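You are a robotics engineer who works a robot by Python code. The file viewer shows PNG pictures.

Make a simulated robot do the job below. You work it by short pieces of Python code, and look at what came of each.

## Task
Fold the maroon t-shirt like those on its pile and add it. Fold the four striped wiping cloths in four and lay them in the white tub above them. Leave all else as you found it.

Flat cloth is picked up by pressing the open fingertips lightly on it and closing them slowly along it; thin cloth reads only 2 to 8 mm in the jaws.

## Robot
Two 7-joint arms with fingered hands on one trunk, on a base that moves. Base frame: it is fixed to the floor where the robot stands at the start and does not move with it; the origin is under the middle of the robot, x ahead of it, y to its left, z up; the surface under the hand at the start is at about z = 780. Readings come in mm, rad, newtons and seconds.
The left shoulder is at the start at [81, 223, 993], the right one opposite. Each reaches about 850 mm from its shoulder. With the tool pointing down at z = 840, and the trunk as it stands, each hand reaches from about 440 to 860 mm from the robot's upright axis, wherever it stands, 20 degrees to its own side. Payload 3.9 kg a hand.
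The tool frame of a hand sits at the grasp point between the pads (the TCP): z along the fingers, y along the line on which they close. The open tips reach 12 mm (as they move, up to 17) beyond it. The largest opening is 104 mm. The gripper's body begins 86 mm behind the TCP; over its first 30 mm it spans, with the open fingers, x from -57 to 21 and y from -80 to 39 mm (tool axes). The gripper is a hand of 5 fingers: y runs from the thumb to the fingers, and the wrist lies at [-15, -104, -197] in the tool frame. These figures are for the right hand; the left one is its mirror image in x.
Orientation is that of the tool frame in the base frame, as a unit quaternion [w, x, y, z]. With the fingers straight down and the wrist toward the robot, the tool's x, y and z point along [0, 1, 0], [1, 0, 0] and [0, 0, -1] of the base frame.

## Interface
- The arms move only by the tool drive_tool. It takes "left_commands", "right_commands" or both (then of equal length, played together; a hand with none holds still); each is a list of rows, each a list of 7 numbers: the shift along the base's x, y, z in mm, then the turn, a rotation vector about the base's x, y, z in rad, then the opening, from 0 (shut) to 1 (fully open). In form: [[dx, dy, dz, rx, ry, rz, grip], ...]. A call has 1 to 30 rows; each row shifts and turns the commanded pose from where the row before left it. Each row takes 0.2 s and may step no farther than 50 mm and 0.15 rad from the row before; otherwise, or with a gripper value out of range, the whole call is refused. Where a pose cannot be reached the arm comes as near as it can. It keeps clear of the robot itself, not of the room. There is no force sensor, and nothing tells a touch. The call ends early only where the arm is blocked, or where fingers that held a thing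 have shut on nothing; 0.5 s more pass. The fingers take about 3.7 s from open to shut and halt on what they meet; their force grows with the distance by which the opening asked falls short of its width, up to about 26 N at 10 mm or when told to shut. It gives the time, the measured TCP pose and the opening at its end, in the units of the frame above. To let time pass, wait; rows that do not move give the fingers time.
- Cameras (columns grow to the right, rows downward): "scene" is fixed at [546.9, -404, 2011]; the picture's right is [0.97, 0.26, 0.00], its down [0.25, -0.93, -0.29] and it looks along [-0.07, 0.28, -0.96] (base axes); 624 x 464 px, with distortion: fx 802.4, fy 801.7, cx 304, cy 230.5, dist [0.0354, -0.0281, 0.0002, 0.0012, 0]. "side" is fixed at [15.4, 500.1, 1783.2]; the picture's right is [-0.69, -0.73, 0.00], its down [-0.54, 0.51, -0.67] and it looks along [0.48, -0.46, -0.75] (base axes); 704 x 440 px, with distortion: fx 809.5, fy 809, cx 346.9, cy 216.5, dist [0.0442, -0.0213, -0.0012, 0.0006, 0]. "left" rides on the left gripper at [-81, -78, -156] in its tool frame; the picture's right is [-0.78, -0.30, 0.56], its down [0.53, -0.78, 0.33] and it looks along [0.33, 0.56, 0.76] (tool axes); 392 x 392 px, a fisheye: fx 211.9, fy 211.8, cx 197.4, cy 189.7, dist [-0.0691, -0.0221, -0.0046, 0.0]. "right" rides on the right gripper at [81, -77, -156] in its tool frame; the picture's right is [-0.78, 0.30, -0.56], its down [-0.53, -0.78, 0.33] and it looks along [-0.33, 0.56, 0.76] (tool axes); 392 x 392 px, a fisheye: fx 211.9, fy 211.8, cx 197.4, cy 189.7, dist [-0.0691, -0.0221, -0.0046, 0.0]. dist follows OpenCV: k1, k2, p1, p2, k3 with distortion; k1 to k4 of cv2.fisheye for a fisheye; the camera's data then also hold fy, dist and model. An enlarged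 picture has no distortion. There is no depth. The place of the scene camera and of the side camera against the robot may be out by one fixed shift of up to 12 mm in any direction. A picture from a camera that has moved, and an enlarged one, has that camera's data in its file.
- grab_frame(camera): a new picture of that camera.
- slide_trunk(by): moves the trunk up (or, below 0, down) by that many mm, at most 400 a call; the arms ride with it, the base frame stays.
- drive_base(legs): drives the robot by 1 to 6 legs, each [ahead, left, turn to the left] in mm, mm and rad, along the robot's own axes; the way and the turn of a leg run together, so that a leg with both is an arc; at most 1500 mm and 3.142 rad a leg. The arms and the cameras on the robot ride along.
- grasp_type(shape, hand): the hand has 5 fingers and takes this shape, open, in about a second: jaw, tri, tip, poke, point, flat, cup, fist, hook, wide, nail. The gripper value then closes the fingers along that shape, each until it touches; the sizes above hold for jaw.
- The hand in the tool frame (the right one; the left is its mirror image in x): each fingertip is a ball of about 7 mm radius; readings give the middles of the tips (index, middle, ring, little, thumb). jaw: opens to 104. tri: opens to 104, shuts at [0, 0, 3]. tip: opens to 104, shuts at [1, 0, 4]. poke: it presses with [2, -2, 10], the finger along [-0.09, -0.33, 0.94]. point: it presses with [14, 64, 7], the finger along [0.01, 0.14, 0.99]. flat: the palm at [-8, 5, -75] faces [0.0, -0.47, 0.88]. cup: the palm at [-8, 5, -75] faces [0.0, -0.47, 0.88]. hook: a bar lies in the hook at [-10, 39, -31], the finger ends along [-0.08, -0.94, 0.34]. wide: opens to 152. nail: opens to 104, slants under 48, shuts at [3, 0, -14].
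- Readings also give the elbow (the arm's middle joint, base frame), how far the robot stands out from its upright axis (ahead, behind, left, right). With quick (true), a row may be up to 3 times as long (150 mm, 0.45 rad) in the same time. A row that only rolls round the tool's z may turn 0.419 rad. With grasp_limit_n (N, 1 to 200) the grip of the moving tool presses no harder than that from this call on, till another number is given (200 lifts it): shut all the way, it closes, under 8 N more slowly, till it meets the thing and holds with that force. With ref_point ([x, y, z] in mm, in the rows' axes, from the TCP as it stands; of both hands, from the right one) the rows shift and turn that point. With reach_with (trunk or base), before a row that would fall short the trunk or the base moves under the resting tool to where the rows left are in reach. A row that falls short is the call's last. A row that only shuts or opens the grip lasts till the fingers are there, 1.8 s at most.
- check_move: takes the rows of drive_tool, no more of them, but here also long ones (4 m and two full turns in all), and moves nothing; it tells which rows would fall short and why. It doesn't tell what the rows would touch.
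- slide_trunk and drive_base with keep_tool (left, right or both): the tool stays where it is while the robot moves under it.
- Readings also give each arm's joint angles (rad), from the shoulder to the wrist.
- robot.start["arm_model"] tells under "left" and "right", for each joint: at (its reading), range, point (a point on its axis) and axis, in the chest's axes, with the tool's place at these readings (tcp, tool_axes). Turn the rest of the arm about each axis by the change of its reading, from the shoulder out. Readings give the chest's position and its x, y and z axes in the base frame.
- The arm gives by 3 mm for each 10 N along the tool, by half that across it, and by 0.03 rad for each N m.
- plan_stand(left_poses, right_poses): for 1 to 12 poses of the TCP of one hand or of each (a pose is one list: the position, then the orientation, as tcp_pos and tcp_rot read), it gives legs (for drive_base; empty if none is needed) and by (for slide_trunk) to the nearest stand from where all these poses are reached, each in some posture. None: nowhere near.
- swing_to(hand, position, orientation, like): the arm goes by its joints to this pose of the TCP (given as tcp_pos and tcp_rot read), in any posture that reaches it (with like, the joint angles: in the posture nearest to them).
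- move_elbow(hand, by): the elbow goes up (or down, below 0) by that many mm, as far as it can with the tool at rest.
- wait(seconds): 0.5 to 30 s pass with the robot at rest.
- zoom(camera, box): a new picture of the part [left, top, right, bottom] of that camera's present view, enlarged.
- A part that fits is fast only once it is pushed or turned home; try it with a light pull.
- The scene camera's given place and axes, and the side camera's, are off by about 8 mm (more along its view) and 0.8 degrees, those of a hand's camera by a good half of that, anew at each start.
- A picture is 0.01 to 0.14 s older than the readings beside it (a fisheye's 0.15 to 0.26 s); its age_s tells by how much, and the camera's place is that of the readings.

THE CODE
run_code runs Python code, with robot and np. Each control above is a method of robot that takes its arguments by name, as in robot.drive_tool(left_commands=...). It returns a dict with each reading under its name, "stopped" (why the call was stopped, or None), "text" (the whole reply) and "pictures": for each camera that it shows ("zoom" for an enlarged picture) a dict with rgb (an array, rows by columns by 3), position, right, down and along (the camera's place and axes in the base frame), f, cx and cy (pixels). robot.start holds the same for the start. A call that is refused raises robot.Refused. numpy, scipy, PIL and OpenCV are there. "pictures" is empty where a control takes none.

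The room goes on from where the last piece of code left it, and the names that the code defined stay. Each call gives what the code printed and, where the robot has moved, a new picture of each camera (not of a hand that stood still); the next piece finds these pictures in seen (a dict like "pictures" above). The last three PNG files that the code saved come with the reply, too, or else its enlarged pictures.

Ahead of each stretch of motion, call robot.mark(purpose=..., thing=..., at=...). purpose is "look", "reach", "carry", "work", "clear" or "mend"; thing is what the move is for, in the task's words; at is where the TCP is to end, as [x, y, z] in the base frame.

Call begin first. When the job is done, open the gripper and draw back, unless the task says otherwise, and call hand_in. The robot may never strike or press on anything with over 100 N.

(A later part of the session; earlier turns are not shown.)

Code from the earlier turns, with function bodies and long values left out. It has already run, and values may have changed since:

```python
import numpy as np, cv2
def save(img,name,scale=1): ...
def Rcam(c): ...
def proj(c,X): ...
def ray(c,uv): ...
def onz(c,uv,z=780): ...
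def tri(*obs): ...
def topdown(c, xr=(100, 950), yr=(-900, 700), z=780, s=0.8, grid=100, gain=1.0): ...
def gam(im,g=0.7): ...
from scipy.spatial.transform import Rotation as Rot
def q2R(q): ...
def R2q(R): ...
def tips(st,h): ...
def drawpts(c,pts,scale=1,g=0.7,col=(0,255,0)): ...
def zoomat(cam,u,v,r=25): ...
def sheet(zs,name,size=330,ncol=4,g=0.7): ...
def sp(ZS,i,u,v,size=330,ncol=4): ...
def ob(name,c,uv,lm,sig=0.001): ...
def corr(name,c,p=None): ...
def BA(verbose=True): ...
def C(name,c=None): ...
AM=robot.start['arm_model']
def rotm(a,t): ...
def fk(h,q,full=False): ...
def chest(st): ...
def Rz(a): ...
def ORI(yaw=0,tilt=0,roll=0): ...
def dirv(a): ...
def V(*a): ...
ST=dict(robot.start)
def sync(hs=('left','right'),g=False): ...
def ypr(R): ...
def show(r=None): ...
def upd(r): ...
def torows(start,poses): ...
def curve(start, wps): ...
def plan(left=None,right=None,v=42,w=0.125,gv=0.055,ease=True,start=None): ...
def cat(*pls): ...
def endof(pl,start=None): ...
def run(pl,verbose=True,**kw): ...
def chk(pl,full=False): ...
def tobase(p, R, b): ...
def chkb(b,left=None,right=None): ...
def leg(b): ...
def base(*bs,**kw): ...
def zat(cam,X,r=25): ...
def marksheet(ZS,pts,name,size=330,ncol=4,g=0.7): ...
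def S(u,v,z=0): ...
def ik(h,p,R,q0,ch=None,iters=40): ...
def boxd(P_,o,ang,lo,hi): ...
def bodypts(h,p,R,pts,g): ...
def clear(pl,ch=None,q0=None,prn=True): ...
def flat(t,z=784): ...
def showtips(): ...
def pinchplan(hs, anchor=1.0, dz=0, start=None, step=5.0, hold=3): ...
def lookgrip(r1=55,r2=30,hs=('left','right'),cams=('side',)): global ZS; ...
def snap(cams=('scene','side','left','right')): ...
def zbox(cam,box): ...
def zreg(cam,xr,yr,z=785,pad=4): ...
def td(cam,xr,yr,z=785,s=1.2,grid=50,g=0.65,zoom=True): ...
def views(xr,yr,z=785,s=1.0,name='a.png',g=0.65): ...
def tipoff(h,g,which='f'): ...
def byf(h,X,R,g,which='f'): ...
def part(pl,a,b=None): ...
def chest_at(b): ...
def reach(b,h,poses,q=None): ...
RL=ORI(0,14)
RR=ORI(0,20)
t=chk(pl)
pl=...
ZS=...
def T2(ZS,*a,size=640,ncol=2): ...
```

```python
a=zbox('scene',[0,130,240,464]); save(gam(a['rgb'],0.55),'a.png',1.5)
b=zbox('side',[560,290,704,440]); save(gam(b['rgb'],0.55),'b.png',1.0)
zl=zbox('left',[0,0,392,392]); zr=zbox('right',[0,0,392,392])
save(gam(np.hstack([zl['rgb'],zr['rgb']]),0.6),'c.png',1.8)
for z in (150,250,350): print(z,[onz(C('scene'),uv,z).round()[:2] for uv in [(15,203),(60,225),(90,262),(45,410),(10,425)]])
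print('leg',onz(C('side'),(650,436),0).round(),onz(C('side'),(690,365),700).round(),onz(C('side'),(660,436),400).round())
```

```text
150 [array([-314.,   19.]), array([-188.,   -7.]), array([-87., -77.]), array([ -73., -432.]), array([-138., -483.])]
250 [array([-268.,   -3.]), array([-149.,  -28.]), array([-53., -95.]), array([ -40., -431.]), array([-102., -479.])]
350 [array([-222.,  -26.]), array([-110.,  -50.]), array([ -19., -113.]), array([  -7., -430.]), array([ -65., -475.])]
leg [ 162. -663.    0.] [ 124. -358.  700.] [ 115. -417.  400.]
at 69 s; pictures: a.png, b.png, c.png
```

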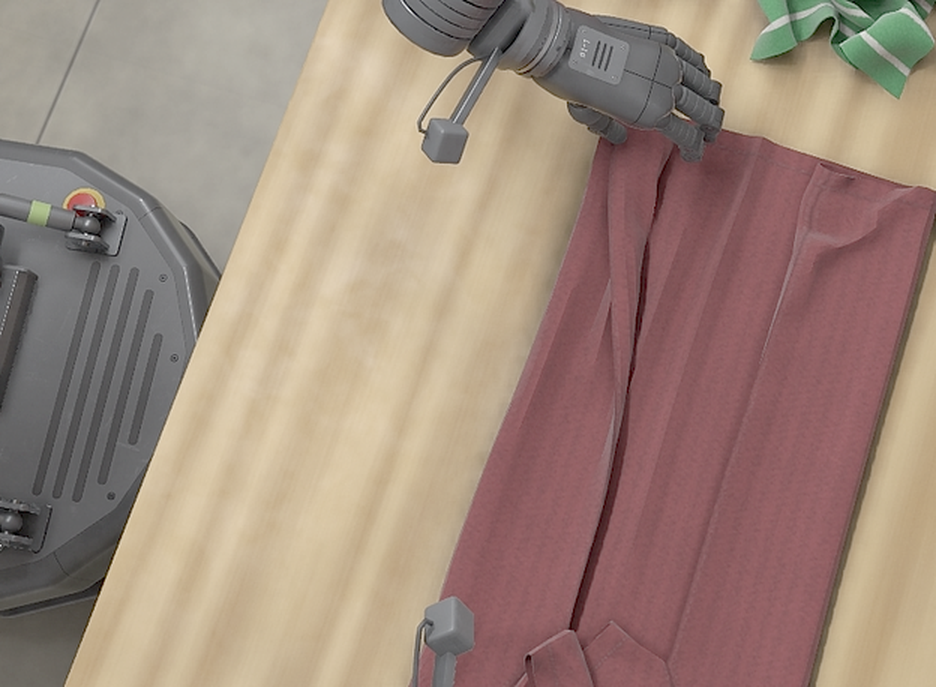

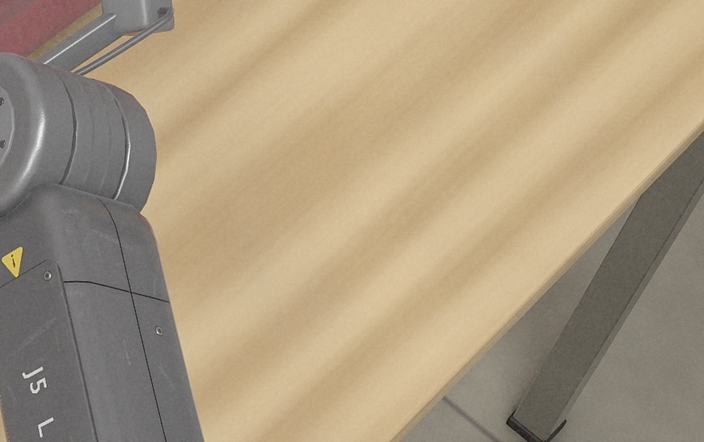

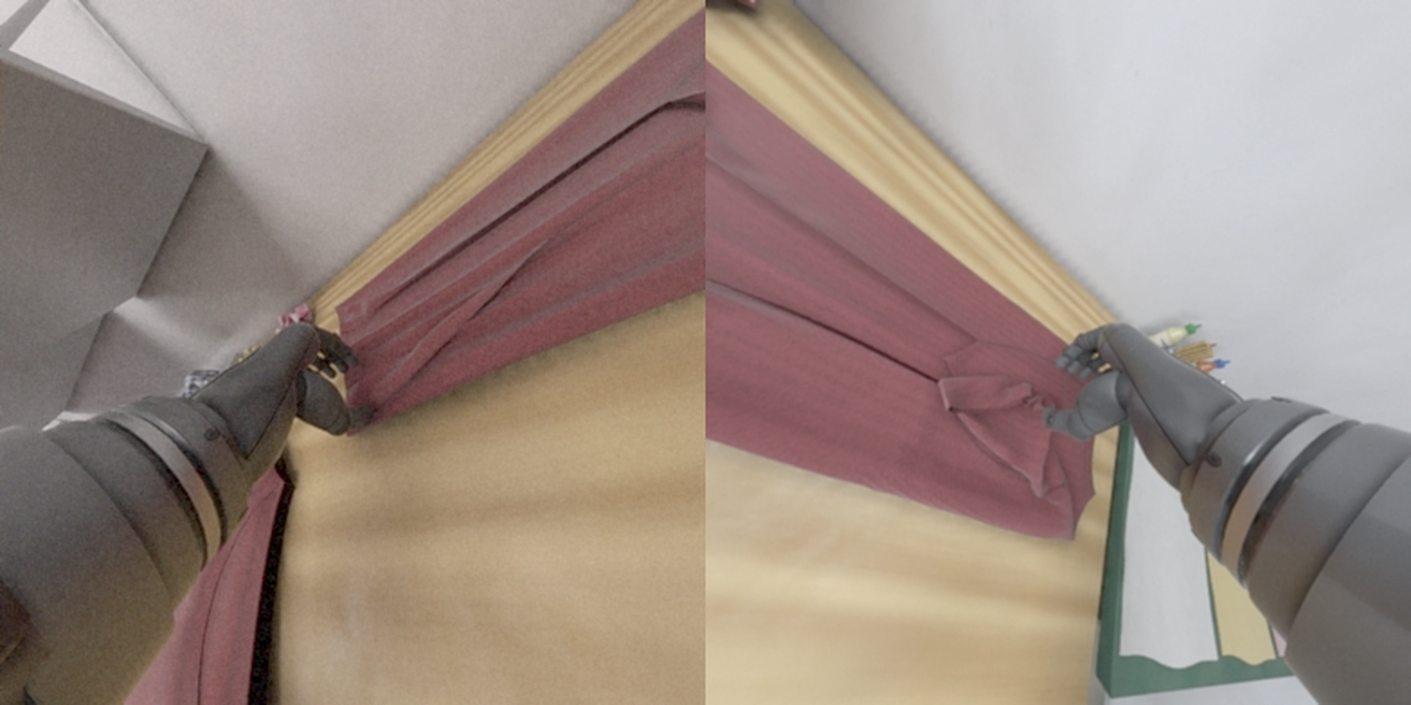

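```python
robot.mark(purpose='work',thing='smooth the near flap of the maroon t-shirt',at=[562,-482,806])
RL=ORI(0,-12)
pl=plan(left=[(V(415,-16,836),ORI(0,4),0.4),byf('left',(396,-22,822),RL,0.35),byf('left',(398,-22,800.5),RL,0.35),byf('left',(440,-22,799.5),RL,0.35)],
        right=[(V(455,-475,858),ORI(0,-3),0.3),byf('right',(428,-463,830),ORI(0,-5),0.15),byf('right',(432,-463,806),ORI(0,-5),0.15),byf('right',(510,-472,805),ORI(0,-2),0.15)],v=[25,20,12,18])
t=chk(pl); print(t[:200])
if t.startswith('every'):
    r=run(pl); snap(); views((300,700),(-720,80),s=0.9); lookgrip(80,40)
```

```text
every row is in reach
left fingertips at the last pose, as now bent (base frame): [[444.0, -30.0, 798.0], [445.0, -13.0, 799.0], [446.0, 3.0, 802.0], [450.0, 19.0, 813.0], [385.0, -24.0, 812.0]]
right
t 73.1 stopped None base [-280.4, -261.7, 0.094] chest [-236.5, -256.2, 1003.0]
  left [416.0, -23.8, 808.6] [  0.1 -11.8  -0.2] w 36.3 cmd [415.7 -24.  809. ] elb [74.0, 109.0, 983.0] q [1.768, 0.403, -1.332, 0.983, 1.21, -1.328, 0.478]
  right [495.5, -470.0, 808.8] [-0.2 -2.   0.2] w 14.9 cmd [ 494.9 -470.   809.7] elb [119.0, -603.0, 960.0] q [1.674, 0.552, -1.169, 0.979, -2.14, 1.216, -2.648]
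at 73 s; pictures: scene, right, left, side, a.png, s.png
```

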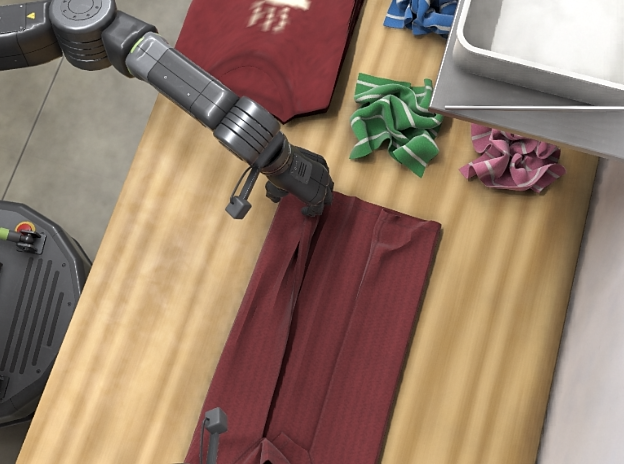

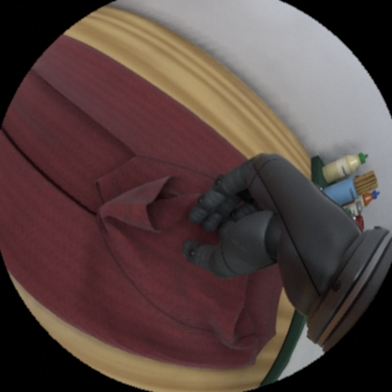

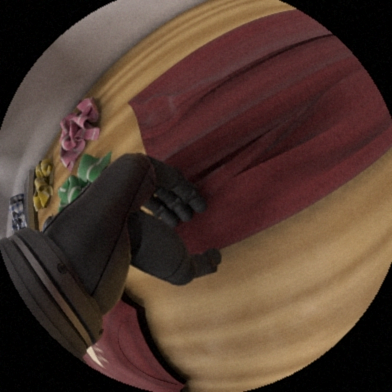

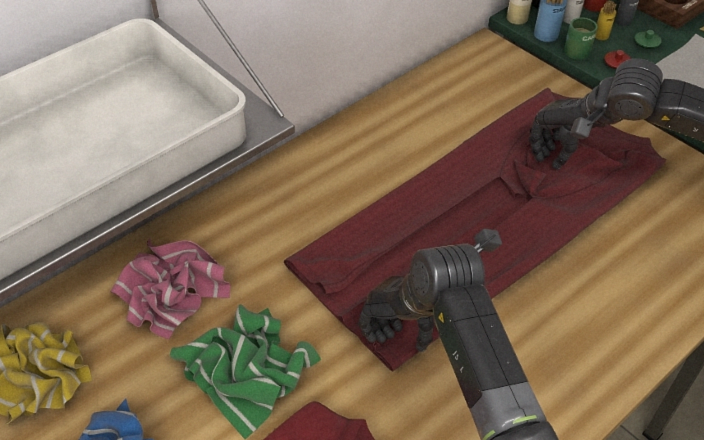

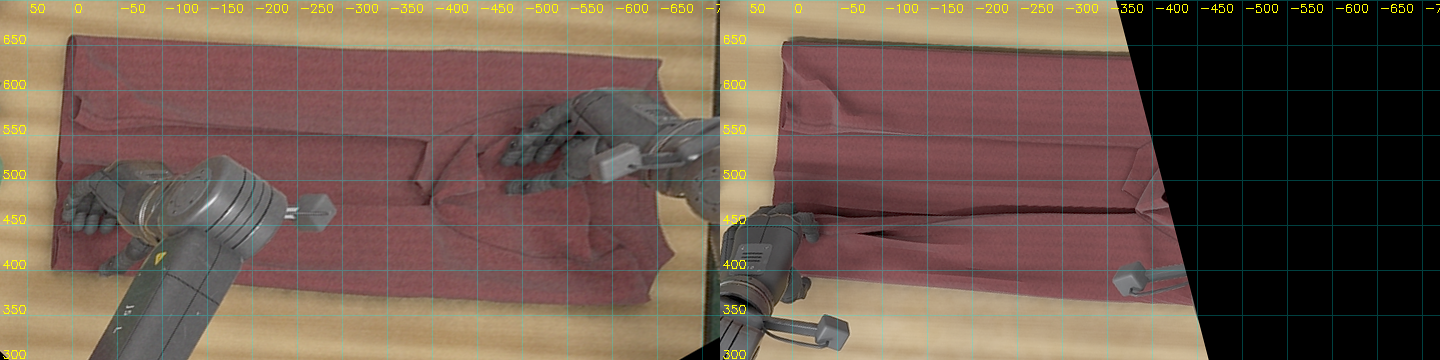

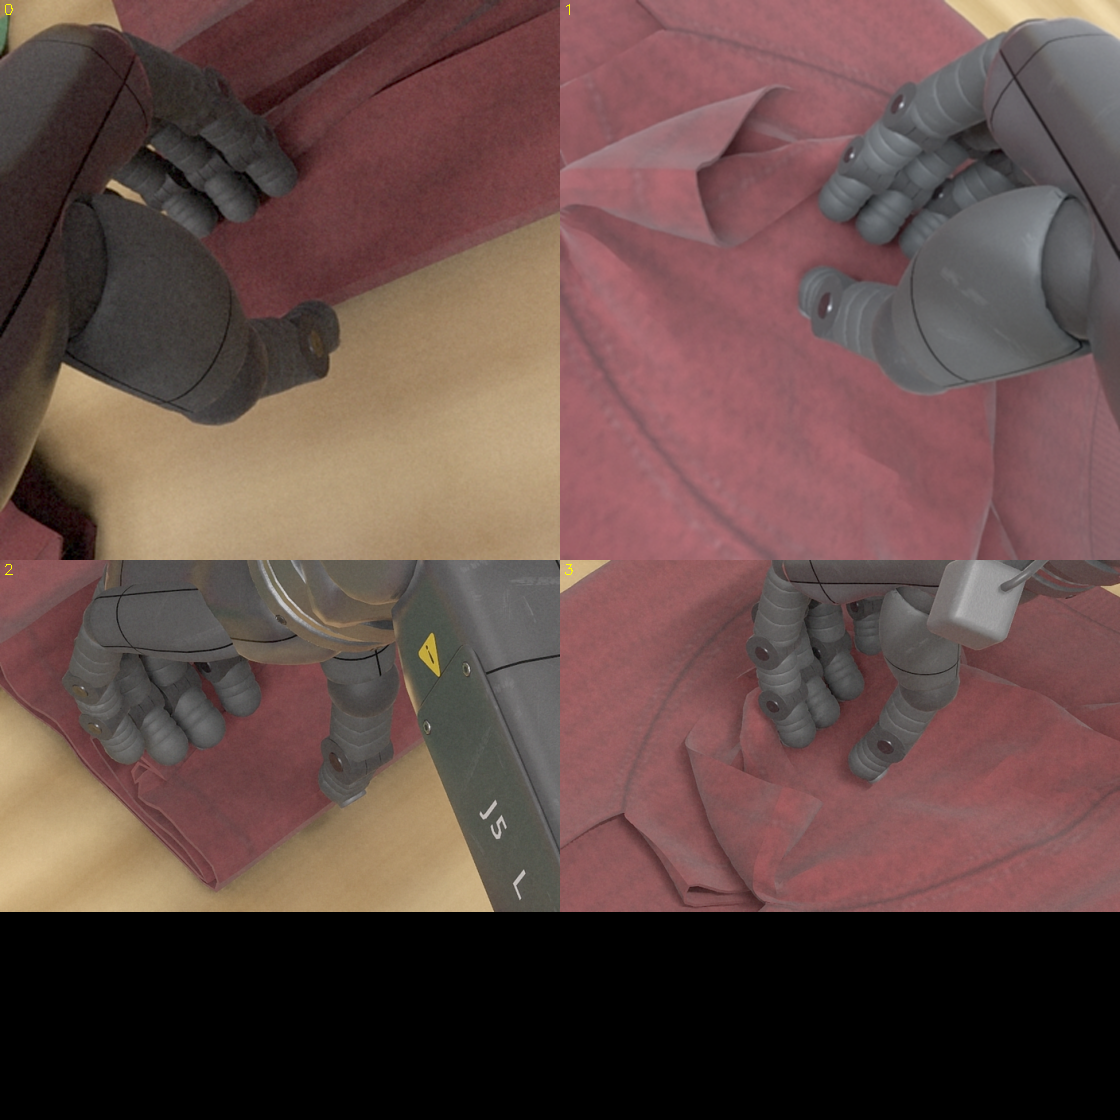

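```python
pl=plan(left=[byf('left',(455,-22,801.5),RL,0.35),byf('left',(505,-22,800),RL,0.35),byf('left',(520,-22,825),ORI(0,-8),0.35)],
        right=[byf('right',(530,-474,803.5),ORI(0,2),0.15),byf('right',(580,-480,802.5),ORI(0,10),0.15),byf('right',(590,-480,830),ORI(0,14),0.15)],v=[14,16,20],ease=False)
t=chk(pl); print(t[:200])
if t.startswith('every'):
    r=run(pl); snap(); views((300,700),(-720,80),s=0.9); lookgrip(80,60)
```

```text
left hand would fall short: row 4, 5 (row 4: the arm is stretched; short by 4.0 mm and 0.0 rad; the last pose is in reach with the trunk moved by -50.0 mm; with reach_with the robot looks for a place
at 73 s; pictures: scene, side
```

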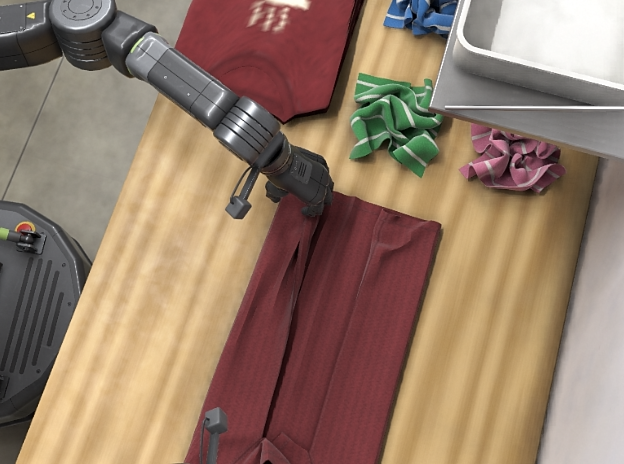

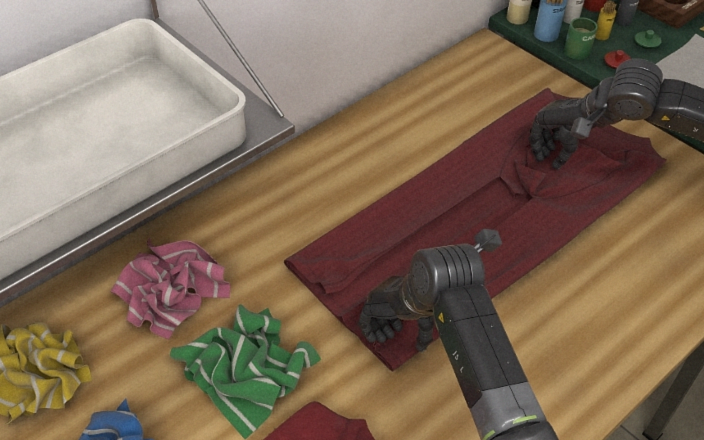

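```python
pl=plan(left=[byf('left',(455,-22,801.5),ORI(0,-10),0.35),byf('left',(500,-22,800),ORI(0,-5),0.35),byf('left',(506,-22,828),ORI(0,0),0.35)],
        right=[byf('right',(530,-474,803.5),ORI(0,2),0.15),byf('right',(578,-480,803.5),ORI(0,11),0.15),byf('right',(584,-480,834),ORI(0,15),0.15)],v=[14,16,20],ease=False)
t=chk(pl); print(t[:200])
if t.startswith('every'):
    r=run(pl); snap(); views((300,700),(-720,80),s=0.9); lookgrip(80,60)
```

```text
every row is in reach
left fingertips at the last pose, as now bent (base frame): [[505.0, -30.0, 828.0], [505.0, -13.0, 828.0], [506.0, 3.0, 832.0], [508.0, 19.0, 844.0], [454.0, -24.0, 829.0]]
right
t 75.6 stopped None base [-280.4, -261.7, 0.094] chest [-235.9, -256.2, 1002.7]
  left [480.4, -23.5, 832.1] [-0.2 -0.1 -0.2] w 37.5 cmd [480.3 -24.  832.2] elb [85.0, 83.0, 993.0] q [1.806, 0.316, -1.354, 0.796, 1.168, -1.108, 0.412]
  right [568.9, -478.3, 833.4] [ 0.1 15.  -0.1] w 14.9 cmd [ 568.1 -478.   834.1] elb [127.0, -585.0, 960.0] q [1.682, 0.496, -1.178, 0.824, -2.271, 0.885, -2.655]
at 76 s; pictures: scene, right, left, side, a.png, s.png
```

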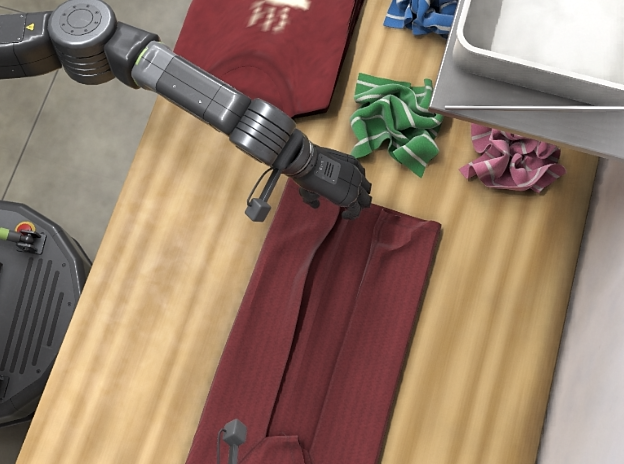

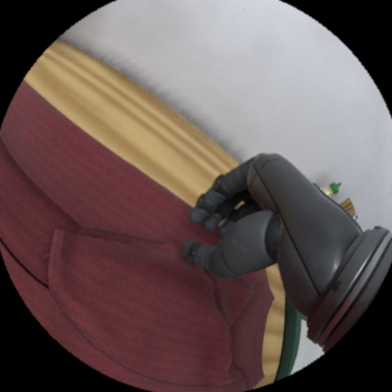

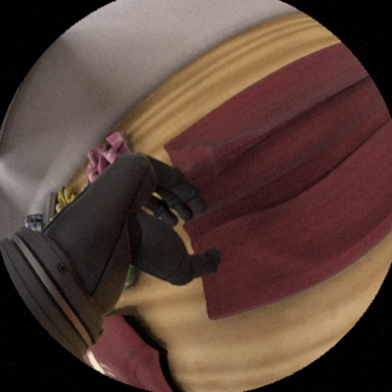

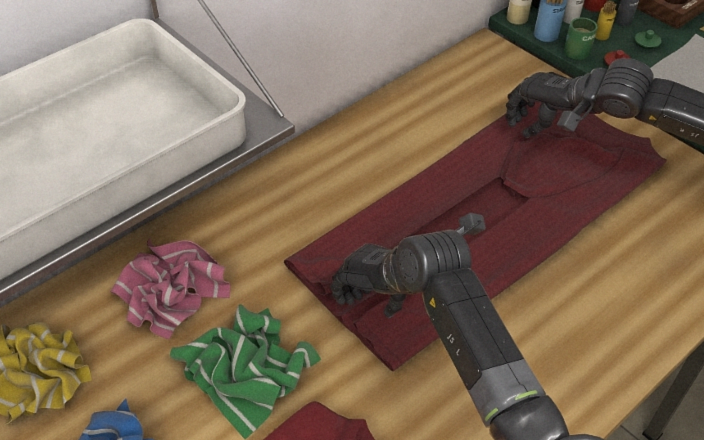

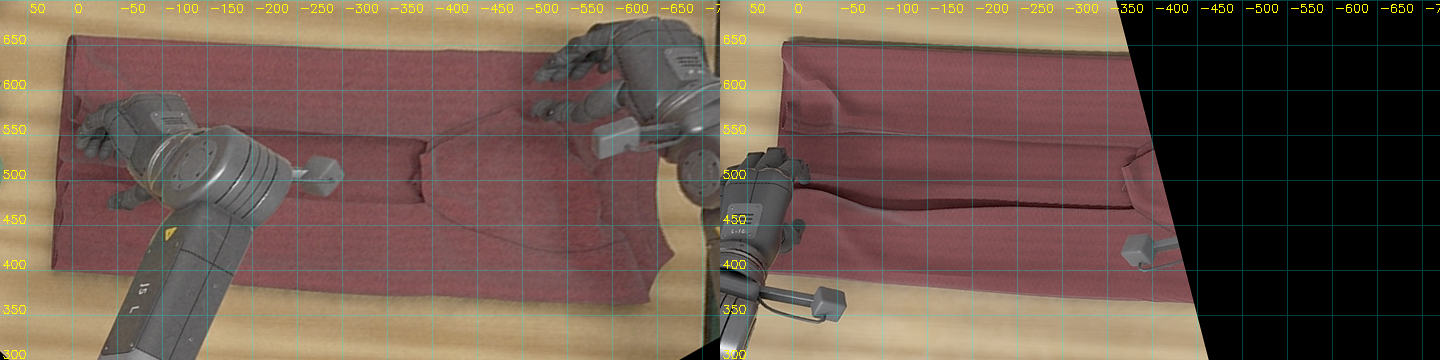

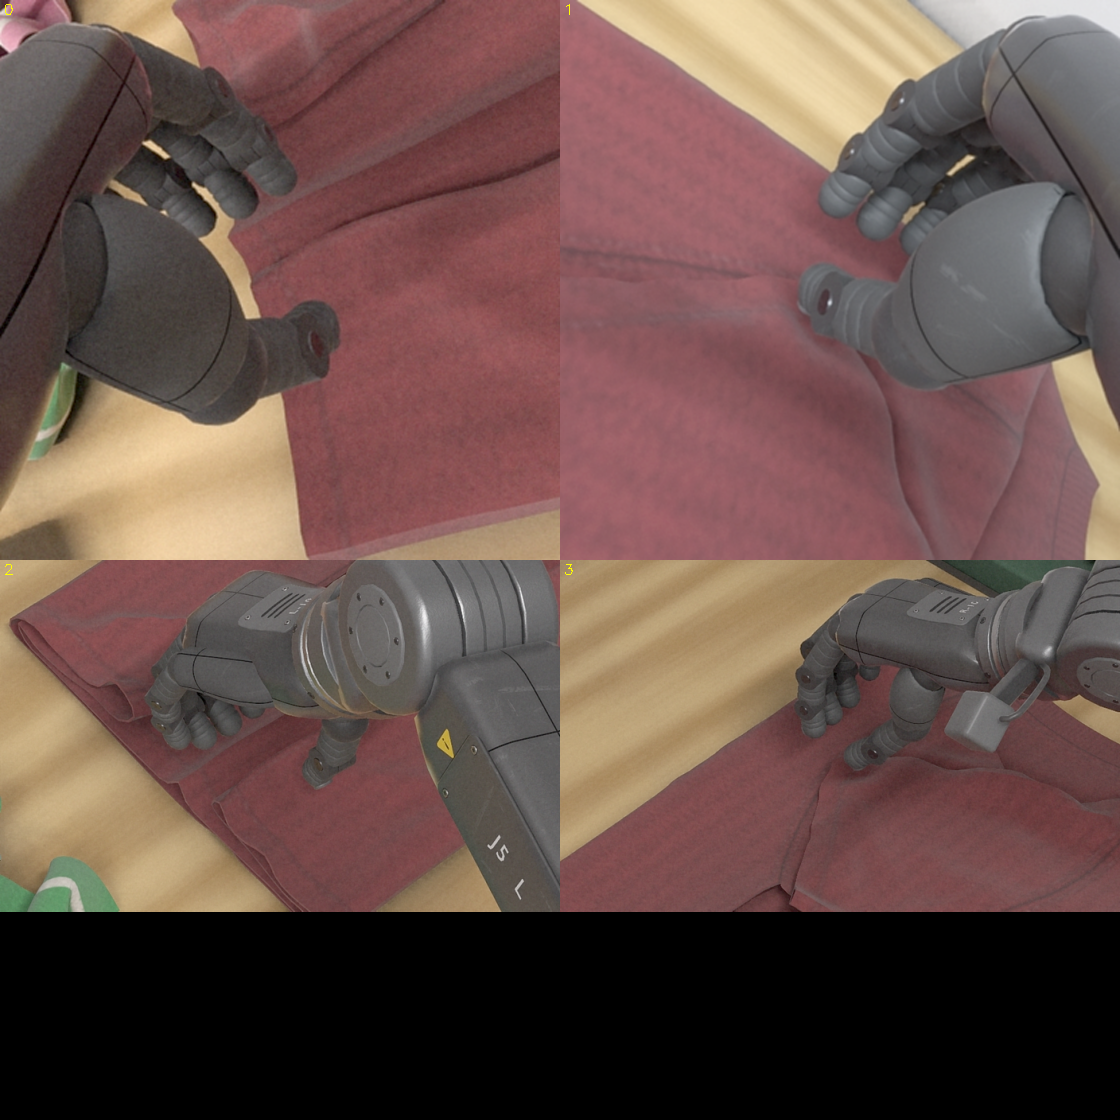

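```python
def seq(b,h,poses,q=None,g=0.5,sub=3):
    q=np.array(ST[h+'_joint angles'] if q is None else q,float); ch=chest_at(b); rg=np.array(AM[h]['range'])
    p0,Rr=fk(h,q); p0=ch[0]+ch[1]@p0; Rr=ch[1]@Rr; worst=9; err=0; sh=999; wj=0
    for k,(p,R) in enumerate(poses):
        p=np.asarray(p,float); rv=Rot.from_matrix(R@Rr.T).as_rotvec()
        for s in np.arange(1,sub+1)/sub:
            pp=p0+(p-p0)*s; RR=Rot.from_rotvec(rv*s).as_matrix()@Rr
            q,ep,er,pts=ik(h,pp,RR,q,ch,15)
            if k>0 or s==1:
                m=np.minimum(q-rg[:,0],rg[:,1]-q); m[3]=min(q[3]-0.45,rg[3,1]-q[3])
                if m.min()<worst: worst=m.min(); wj=m.argmin()+1
                err=max(err,ep+300*er)
                X,r=bodypts(h,pp,RR,pts,g); sh=min(sh,(boxd(X,V(580,29,0),-2.2,V(0,0,1121),V(320,700,1203))-r).min())
        p0,Rr=p,R
    return round(float(worst),2),int(wj),round(float(err)),round(float(sh)),q
import time; t0=time.time()
LH=[((631,-28,830),ORI(-98,0)),((631,-28,791),ORI(-98,2)),((627,-130,850),ORI(-98,0)),((623,-240,1020),ORI(-98,10))]
RH=[((418,-15,830),ORI(-84,0)),((418,-15,791),ORI(-84,2)),((410,-117,850),ORI(-84,0)),((404,-230,1020),ORI(-84,10))]
for th in(-0.35,-0.55,-0.75):
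  for x in(-60,-110):
    for y in(40,120,200):
        b=(x,y,th); print(b,seq(b,'left',LH)[:4],seq(b,'right',RH)[:4])
print(time.time()-t0)
```

```text
(-60, 40, -0.35) (-0.42, 4, 88, 9) (0.0, 6, 0, 120)
(-60, 120, -0.35) (-0.42, 4, 127, -6) (0.0, 6, 0, 120)
(-60, 200, -0.35) (-0.42, 4, 156, -21) (0.0, 6, 0, 120)
(-110, 40, -0.35) (-0.42, 4, 127, 2) (0.0, 2, 17, 120)
(-110, 120, -0.35) (-0.42, 4, 151, -12) (0.0, 6, 0, 120)
(-110, 200, -0.35) (-0.42, 4, 205, -12) (0.0, 6, 0, 120)
(-60, 40, -0.55) (-0.33, 4, 11, -10) (0.0, 2, 134, 117)
(-60, 120, -0.55) (-0.42, 4, 56, 3) (0.0, 6, 0, 120)
(-60, 200, -0.55) (-0.42, 4, 131, -4) (0.0, 6, 0, 120)
(-110, 40, -0.55) (-0.42, 4, 72, 15) (0.0, 2, 214, 120)
(-110, 120, -0.55) (-0.42, 4, 126, 1) (0.0, 2, 57, 120)
(-110, 200, -0.55) (-0.39, 4, 146, -15) (0.0, 6, 0, 120)
(-60, 40, -0.75) (0.3, 4, 0, -15) (0.0, 2, 288, 120)
(-60, 120, -0.75) (-0.3, 4, 9, -18) (0.0, 2, 154, 120)
(-60, 200, -0.75) (-0.42, 4, 60, -6) (0.0, 2, 9, 120)
(-110, 40, -0.75) (-0.39, 4, 46, 2) (0.0, 2, 370, 120)
(-110, 120, -0.75) (-0.38, 4, 58, 10) (0.0, 2, 249, 120)
(-110, 200, -0.75) (-0.42, 4, 133, 9) (0.0, 2, 127, 120)
0.9793643951416016
at 76 s; pictures: none, as the robot has not moved
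```

```python
def scan(Ls,Rs,xs,ys,ths,top=6):
    out=[]
    for th in ths:
        for x in xs:
            for y in ys:
                b=(x,y,th); a=seq(b,'left',Ls); c=seq(b,'right',Rs)
                out.append((min(a[0],c[0])-(a[2]+c[2])/50,b,a[:4],c[:4]))
    out.sort(key=lambda o:-o[0])
    for o in out[:top]: print('  ',o[1:])
yc=-420
for yl,yr in[(-90,-70),(-75,-55),(-60,-45),(-45,-20),(-90,-45)]:
    print('pick',yl,yr)
    scan([((608,yc,830),ORI(yl)),((608,yc,795),ORI(yl,2)),((590,yc+120,960),ORI(yl,15))],[((390,yc,830),ORI(yr)),((390,yc,795),ORI(yr,2)),((370,yc+120,960),ORI(yr,15))],(-50,-100,-150),[yc+d for d in(0,80,160,240)],(-0.1,-0.3,-0.5,-0.7),3)
print('hem, right far')
scan([((418,-15,830),ORI(-45)),((418,-15,791),ORI(-45,2)),((412,-130,1080),ORI(-45,20))],[((631,-28,830),ORI(45)),((631,-28,791),ORI(45,2)),((625,-140,1080),ORI(45,20))],(-50,-100,-150),(-250,-170,-90,0),(-0.1,0.1,0.3),4)
print('hem, right far, both 60')
scan([((418,-15,830),ORI(45)),((418,-15,791),ORI(45,2)),((412,-130,1080),ORI(45,20))],[((631,-28,830),ORI(75)),((631,-28,791),ORI(75,2)),((625,-140,1080),ORI(75,20))],(-50,-100,-150),(-330,-250,-170,-90),(0.1,0.3,0.5),4)
```

```text
pick -90 -70
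   ((-50, -260, -0.3), (0.45, 4, 0, 80), (0.0, 6, 0, 235))
   ((-50, -180, -0.3), (0.0, 4, 0, 72), (0.0, 6, 0, 235))
   ((-50, -180, -0.5), (0.52, 4, 0, 63), (0.0, 6, 0, 235))
pick -75 -55
   ((-50, -340, -0.1), (0.52, 4, 0, 109), (0.0, 6, 0, 258))
   ((-50, -260, -0.1), (0.23, 4, 0, 98), (0.0, 6, 0, 258))
   ((-50, -260, -0.3), (0.64, 4, 0, 87), (0.0, 6, 0, 258))
pick -60 -45
   ((-50, -340, -0.1), (0.65, 2, 0, 127), (0.0, 6, 0, 279))
   ((-50, -260, -0.1), (0.41, 2, 0, 113), (0.0, 6, 0, 279))
   ((-100, -340, -0.1), (0.31, 4, 0, 131), (0.0, 6, 0, 279))
pick -45 -20
   ((-150, -180, -0.5), (0.25, 4, 0, 140), (0.19, 6, 0, 340))
   ((-100, -180, -0.7), (0.72, 4, 0, 116), (0.16, 2, 0, 340))
   ((-150, -260, -0.5), (0.58, 4, 0, 152), (0.1, 2, 0, 340))
pick -90 -45
   ((-50, -340, -0.1), (0.28, 4, 0, 103), (0.0, 6, 0, 279))
   ((-50, -260, -0.3), (0.45, 4, 0, 80), (0.0, 6, 0, 279))
   ((-50, -180, -0.3), (0.0, 4, 0, 72), (0.0, 6, 0, 279))
hem, right far
   ((-50, -250, 0.3), (0.56, 4, 0, 156), (0.18, 7, 0, 104))
   ((-50, -170, 0.3), (0.54, 4, 0, 156), (0.13, 7, 0, 104))
   ((-50, -170, 0.1), (0.36, 4, 0, 156), (0.03, 7, 0, 104))
   ((-50, -90, 0.3), (0.51, 2, 0, 156), (0.0, 7, 0, 104))
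hem, right far, both 60
   ((-50, -250, 0.5), (0.0, 6, 0, 181), (0.0, 7, 135, 118))
   ((-50, -330, 0.5), (0.0, 6, 0, 181), (0.0, 7, 139, 118))
   ((-50, -170, 0.5), (0.0, 6, 0, 181), (0.0, 7, 164, 118))
   ((-50, -250, 0.3), (0.0, 6, 0, 181), (0.0, 7, 179, 118))
at 76 s; pictures: none, as the robot has not moved
```

```python
bH=(-60,-210,0.25)
chH=chest_at(bH)
qs,ep,er,_=ik('right',V(560,-470,930),ORI(10,15),ST['right_joint angles'],chH,80); print(qs.round(2),ep)
qf=qs.copy(); qf[4]+=np.pi; qf[5]*=-1; qf[6]+=np.pi
qe,ep,er,_=ik('right',V(612,-110,915),ORI(40,5),qf,chH,80); print(qe.round(2),ep)
for s in np.linspace(0,1,11):
    q=qs+(qe-qs)*s; p,R,pts,_=fk('right',q,True); p=chH[0]+chH[1]@p; R=chH[1]@R; pts=chH[0]+pts@chH[1].T
    X,r=bodypts('right',p,R,pts,0.15); print(round(s,1),p.round(),'minz',(X[:,2]-r).min().round(),'maxx',(X[:,0]+r).max().round(),'shelf',(boxd(X,V(580,29,0),-2.2,V(0,0,1121),V(320,700,1203))-r).min().round())
Ls=[((425,-15,830),ORI(-45)),((425,-15,791),ORI(-45,2)),((422,-70,900),ORI(-45,5)),((422,-80,1100),ORI(-40,20)),((412,-370,805),ORI(-40,0))]
Rs=[((622,-28,830),ORI(45)),((622,-28,791),ORI(45,2)),((625,-83,900),ORI(45,5)),((628,-90,1100),ORI(40,20)),((617,-380,805),ORI(40,0))]
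for b in [bH,(-60,-230,0.15),(-90,-220,0.2),(-60,-180,0.1)]:
    print(b,seq(b,'left',Ls)[:4],seq(b,'right',Rs,qf)[:4])
```

```text
[ 1.63  1.47 -1.02  2.02 -1.97  1.16 -2.47] 0.015260378261058324
[ 1.77  0.44 -1.14  1.38  1.13 -1.3   0.44] 0.039999762471357295
0.0 [ 560. -470.  930.] minz 915.0 maxx 599.0 shelf 445.0
0.1 [ 555. -353.  965.] minz 923.0 maxx 602.0 shelf 396.0
0.2 [ 546. -271. 1037.] minz 919.0 maxx 595.0 shelf 297.0
0.3 [ 552. -235. 1122.] minz 916.0 maxx 604.0 shelf 250.0
0.4 [ 585. -234. 1189.] minz 914.0 maxx 624.0 shelf 233.0
0.5 [ 640. -249. 1215.] minz 913.0 maxx 661.0 shelf 232.0
0.6 [ 698. -257. 1191.] minz 913.0 maxx 716.0 shelf 228.0
0.7 [ 736. -242. 1127.] minz 914.0 maxx 751.0 shelf 214.0
0.8 [ 736. -206. 1044.] minz 916.0 maxx 757.0 shelf 183.0
0.9 [ 692. -157.  967.] minz 919.0 maxx 725.0 shelf 159.0
1.0 [ 612. -110.  915.] minz 903.0 maxx 672.0 shelf 149.0
(-60, -210, 0.25) (0.15, 2, 0, 133) (0.58, 2, 0, 82)
(-60, -230, 0.15) (0.33, 2, 0, 133) (0.29, 4, 0, 82)
(-90, -220, 0.2) (0.22, 2, 0, 133) (0.2, 4, 0, 82)
(-60, -180, 0.1) (0.24, 2, 0, 133) (0.4, 2, 0, 82)
at 76 s; pictures: none, as the robot has not moved
```

```python
bH=(-60,-222,0.18); chH=chest_at(bH)
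pS,RS=V(600,-440,925),ORI(15,42); pE,RE=V(620,-150,915),ORI(32,40)
qs,ep,er,_=ik('right',pS,RS,ST['right_joint angles'],chH,80); print(qs.round(2),ep)
qf=qs.copy(); qf[4]+=np.pi; qf[5]*=-1; qf[6]+=np.pi
qe,ep,er,_=ik('right',pE,RE,qf,chH,80); print(qe.round(2),ep)
for s in np.linspace(0,1,6):
    q=qs+(qe-qs)*s; p,R,pts,_=fk('right',q,True); p=chH[0]+chH[1]@p; R=chH[1]@R; pts=chH[0]+pts@chH[1].T
    X,r=bodypts('right',p,R,pts,0.15); print(round(s,1),p.round(),'minz',(X[:,2]-r).min().round(),'maxx',(X[:,0]+r).max().round())
pl=plan(left=[(V(450,-15,862),ORI(-20,0),0.5),(V(420,-5,870),ORI(-40,0),0.6)],right=[(V(585,-460,885),ORI(8,28),0.3),(pS,RS,0.45)])
print(chk(pl)[:100])
```

```text
[ 1.36  1.38 -1.03  2.09 -2.7   0.68 -2.02] 0.03479346298618283
[ 1.51  0.61 -1.14  1.81  0.38 -0.89  0.96] 0.06489025864325619
0.0 [ 600. -440.  925.] minz 902.0 maxx 626.0
0.2 [ 549. -288.  963.] minz 884.0 maxx 593.0
0.4 [ 542. -240. 1063.] minz 869.0 maxx 580.0
0.6 [ 602. -248. 1094.] minz 859.0 maxx 618.0
0.8 [ 652. -222. 1021.] minz 852.0 maxx 664.0
1.0 [ 620. -150.  915.] minz 849.0 maxx 652.0
every row is in reach
left fingertips at the last pose, as now bent (base frame): [[435.0, -25.0, 86
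at 76 s; pictures: scene, side
```

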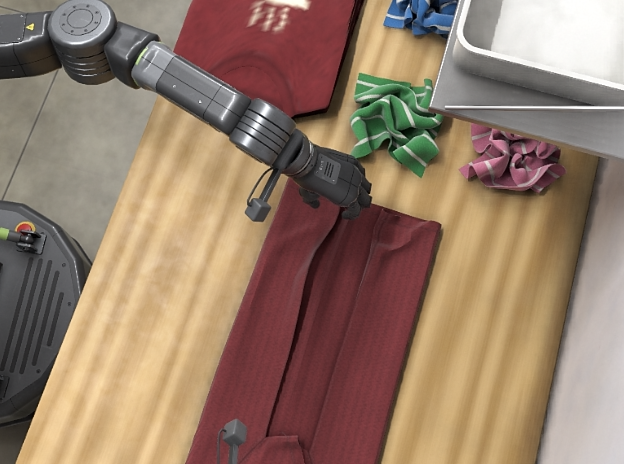

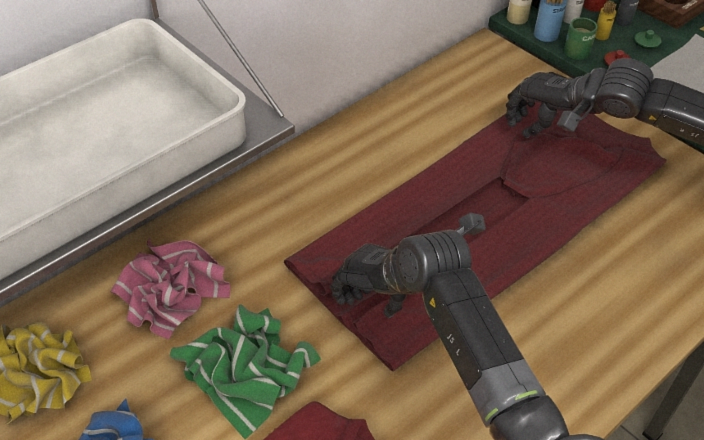

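```python
robot.mark(purpose='reach',thing='hem corners of the maroon t-shirt',at=[622,-25,792])
r=run(pl,verbose=False)
r=base(bH,keep_tool='both')
if not r['stopped']:
    try:
        r=upd(robot.swing_to(hand='right',position=[float(x) for x in pE],orientation=R2q(RE),like=[float(x) for x in qe])); sync(['right']); show()
    except robot.Refused as e: print('refused',e)
snap(); views((300,700),(-720,80),s=0.9)
```

```text
t 83.4 stopped None base [-58.4, -223.7, 0.179] chest [-18.7, -214.0, 1004.2]
  left [420.6, -7.3, 869.4] [-39.9   0.3  -0.2] w 63.5 cmd [420.6  -7.3 869.4] elb [157.0, 287.0, 970.0] q [1.67, 0.867, -1.143, 1.974, 1.471, -1.258, 0.213]
  right [599.8, -442.3, 924.1] [14.6 42.1  0.2] w 44.6 cmd [ 599.8 -442.3  924.1] elb [189.0, -724.0, 956.0] q [1.199, 1.351, -0.855, 2.087, -2.691, 0.693, -2.066]
t 88.6 stopped None base [-58.5, -223.7, 0.179] chest [-17.8, -212.8, 1003.7]
  left [420.6, -6.4, 869.2] [-39.9   0.3  -0.2] w 63.5 cmd [420.6  -7.3 869.4] elb [157.0, 287.0, 970.0] q [1.672, 0.869, -1.141, 1.976, 1.471, -1.26, 0.216]
  right [620.3, -149.4, 915.1] [32.1 40.  -0.1] w 44.6 cmd [ 620.3 -149.4  915.1] elb [354.0, -554.0, 939.9] q [1.599, 0.632, -1.262, 1.805, 0.37, -0.862, 1.068]
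at 89 s; pictures: scene, right, left, side, a.png
```

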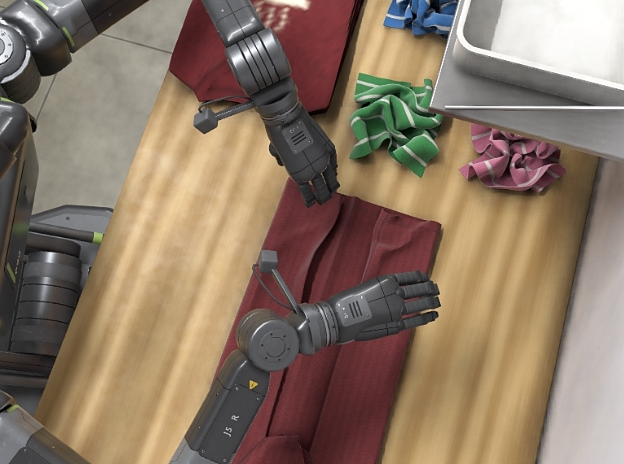

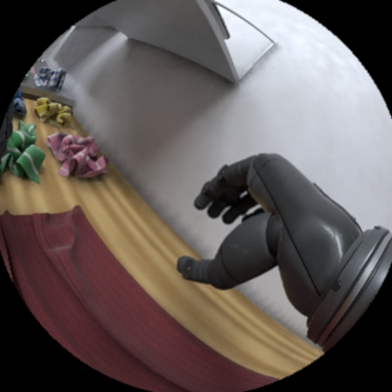

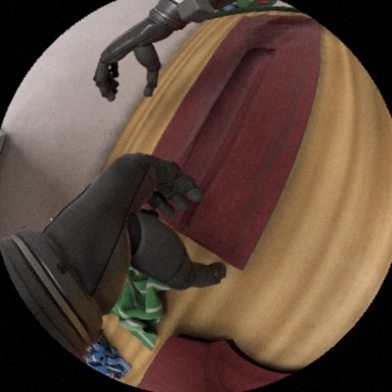

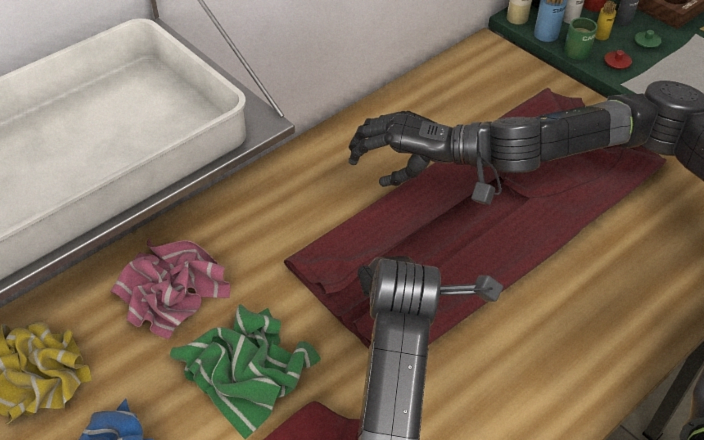

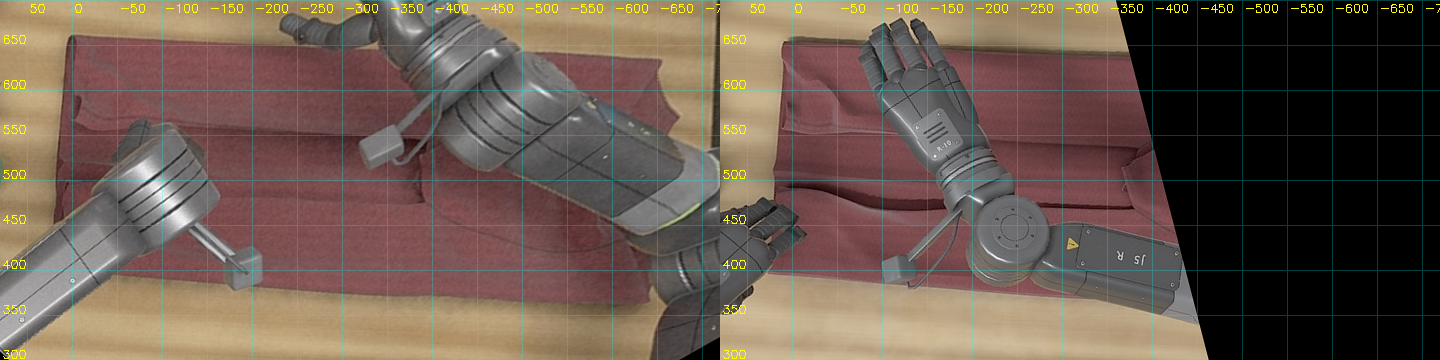

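```python
RL=ORI(-60,2.0); RR=ORI(60,1.0)
gL=V(411,8,0)+34*dirv(-60); gR=V(636,-9,0)-33*dirv(60)
p1=plan(left=[(gL+V(-3,3,850),ORI(-52,1),0.55),(gL+V(0,0,822),RL,0.5),(gL+V(0,0,800),),(gL+V(0,0,791.3),)],
        right=[(gR+V(0,-30,870),ORI(50,15),0.5),(gR+V(0,0,822),RR,0.5),(gR+V(0,0,800),),(gR+V(0,0,791.3),)],v=[35,25,14,6])
clear(p1); t=chk(p1); print(t[:200])
if t.startswith('every'):
    p2=pinchplan(['left','right'],{'left':-1,'right':1},start=endof(p1))
    r=run(p1,verbose=True); showtips()
    robot.mark(purpose='work',thing='fold the hem of the maroon t-shirt up to its shoulders',at=[600,-345,812])
    r=run(p2,grasp_limit_n=15); snap(); showtips(); lookgrip(70,35,cams=('scene',))
```

```text
left shelf,tub,wall,table,-ep,-er min [156.32 171.13 374.27  80.14  -0.22  -0.  ] at [ 5  5  6 10  8  7] of 11 q [ 1.49  0.82 -1.17  1.84  1.58 -1.12 -0.29]
right shelf,tub,wall,table,-ep,-er min [135.03 183.26 183.01  85.27  -0.14  -0.  ] at [ 6  6  7 10  8  8] of 11 q [ 1.76  0.06 -1.46  0.8   1.56 -0.95 -0.16]
every row is in reach
left fingertips at the last pose, as now bent (base frame): [[442.0, -57.0, 789.0], [457.0, -48.0, 789.0], [471.0, -40.0, 793.0], [482.0, -32.0, 804.0], [408.0, 14.0, 787.0]]
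rig
t 91.3 stopped None base [-58.5, -223.7, 0.179] chest [-19.8, -212.7, 1005.0]
  left [427.6, -20.4, 795.4] [-60.    1.8   0.2] w 51.5 cmd [428.  -21.4 791.3] elb [160.0, 277.0, 927.0] q [1.487, 0.822, -1.152, 1.85, 1.574, -1.14, -0.283]
  right [619.4, -37.4, 795.1] [60.1  1.1  0. ] w 51.1 cmd [619.5 -37.6 791.3] elb [379.0, -368.0, 975.0] q [1.742, 0.059, -1.401, 0.813, 1.499, -0.979, -0.157]
  left [[-5.4, 32.9, 4.0], [11.4, 32.3, 4.1], [26.9, 33.9, 0.1], [42.3, 35.6, -12.5], [0.0, -35.0, 3.3]] z [792.4 792.4 796.5 809.2 791. ]
  right [[6.4, 33.1, 4.5], [-11.1, 32.9, 4.3], [-27.2, 32.7, -0.2], [-43.4, 36.0, -12.1], [-0.3, -33.8, 3.4]] z [791.2 791.4 795.9 807.8 791.1]
t 94.8 stopped None base [-58.5, -223.7, 0.179] chest [-19.1, -212.2, 1004.7]
  left [439.9, -40.2, 794.4] [-60.    2.2   0.2] w 8.4 cmd [440.  -42.2 791.3] elb [177.0, 263.0, 924.0] q [1.496, 0.756, -1.161, 1.815, 1.545, -1.136, -0.255]
  right [607.6, -57.0, 794.7] [60.2  1.4  0.1] w 7.8 cmd [607.5 -58.4 791.3] elb [383.0, -403.0, 976.0] q [1.749, 0.168, -1.443, 0.993, 1.494, -0.958, -0.068]
  left [[-5.7, 9.5, 3.6], [11.1, 10.1, 2.6], [27.7, 6.6, 0.4], [43.5, 8.7, -11.9], [-1.3, -7.2, 0.7]] z [791.1 792.2 794.4 806.8 793.4]
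  right [[5.6, 12.5, 4.1], [-10.6, 11.9, 4.5], [-27.8, 6.4, 0.3], [-42.8, 8.1, -11.5], [1.3, -4.1, 0.7]] z [790.9 790.5 794.5 806.3 793.9]
at 95 s; pictures: scene, right, left, side, s.png
```

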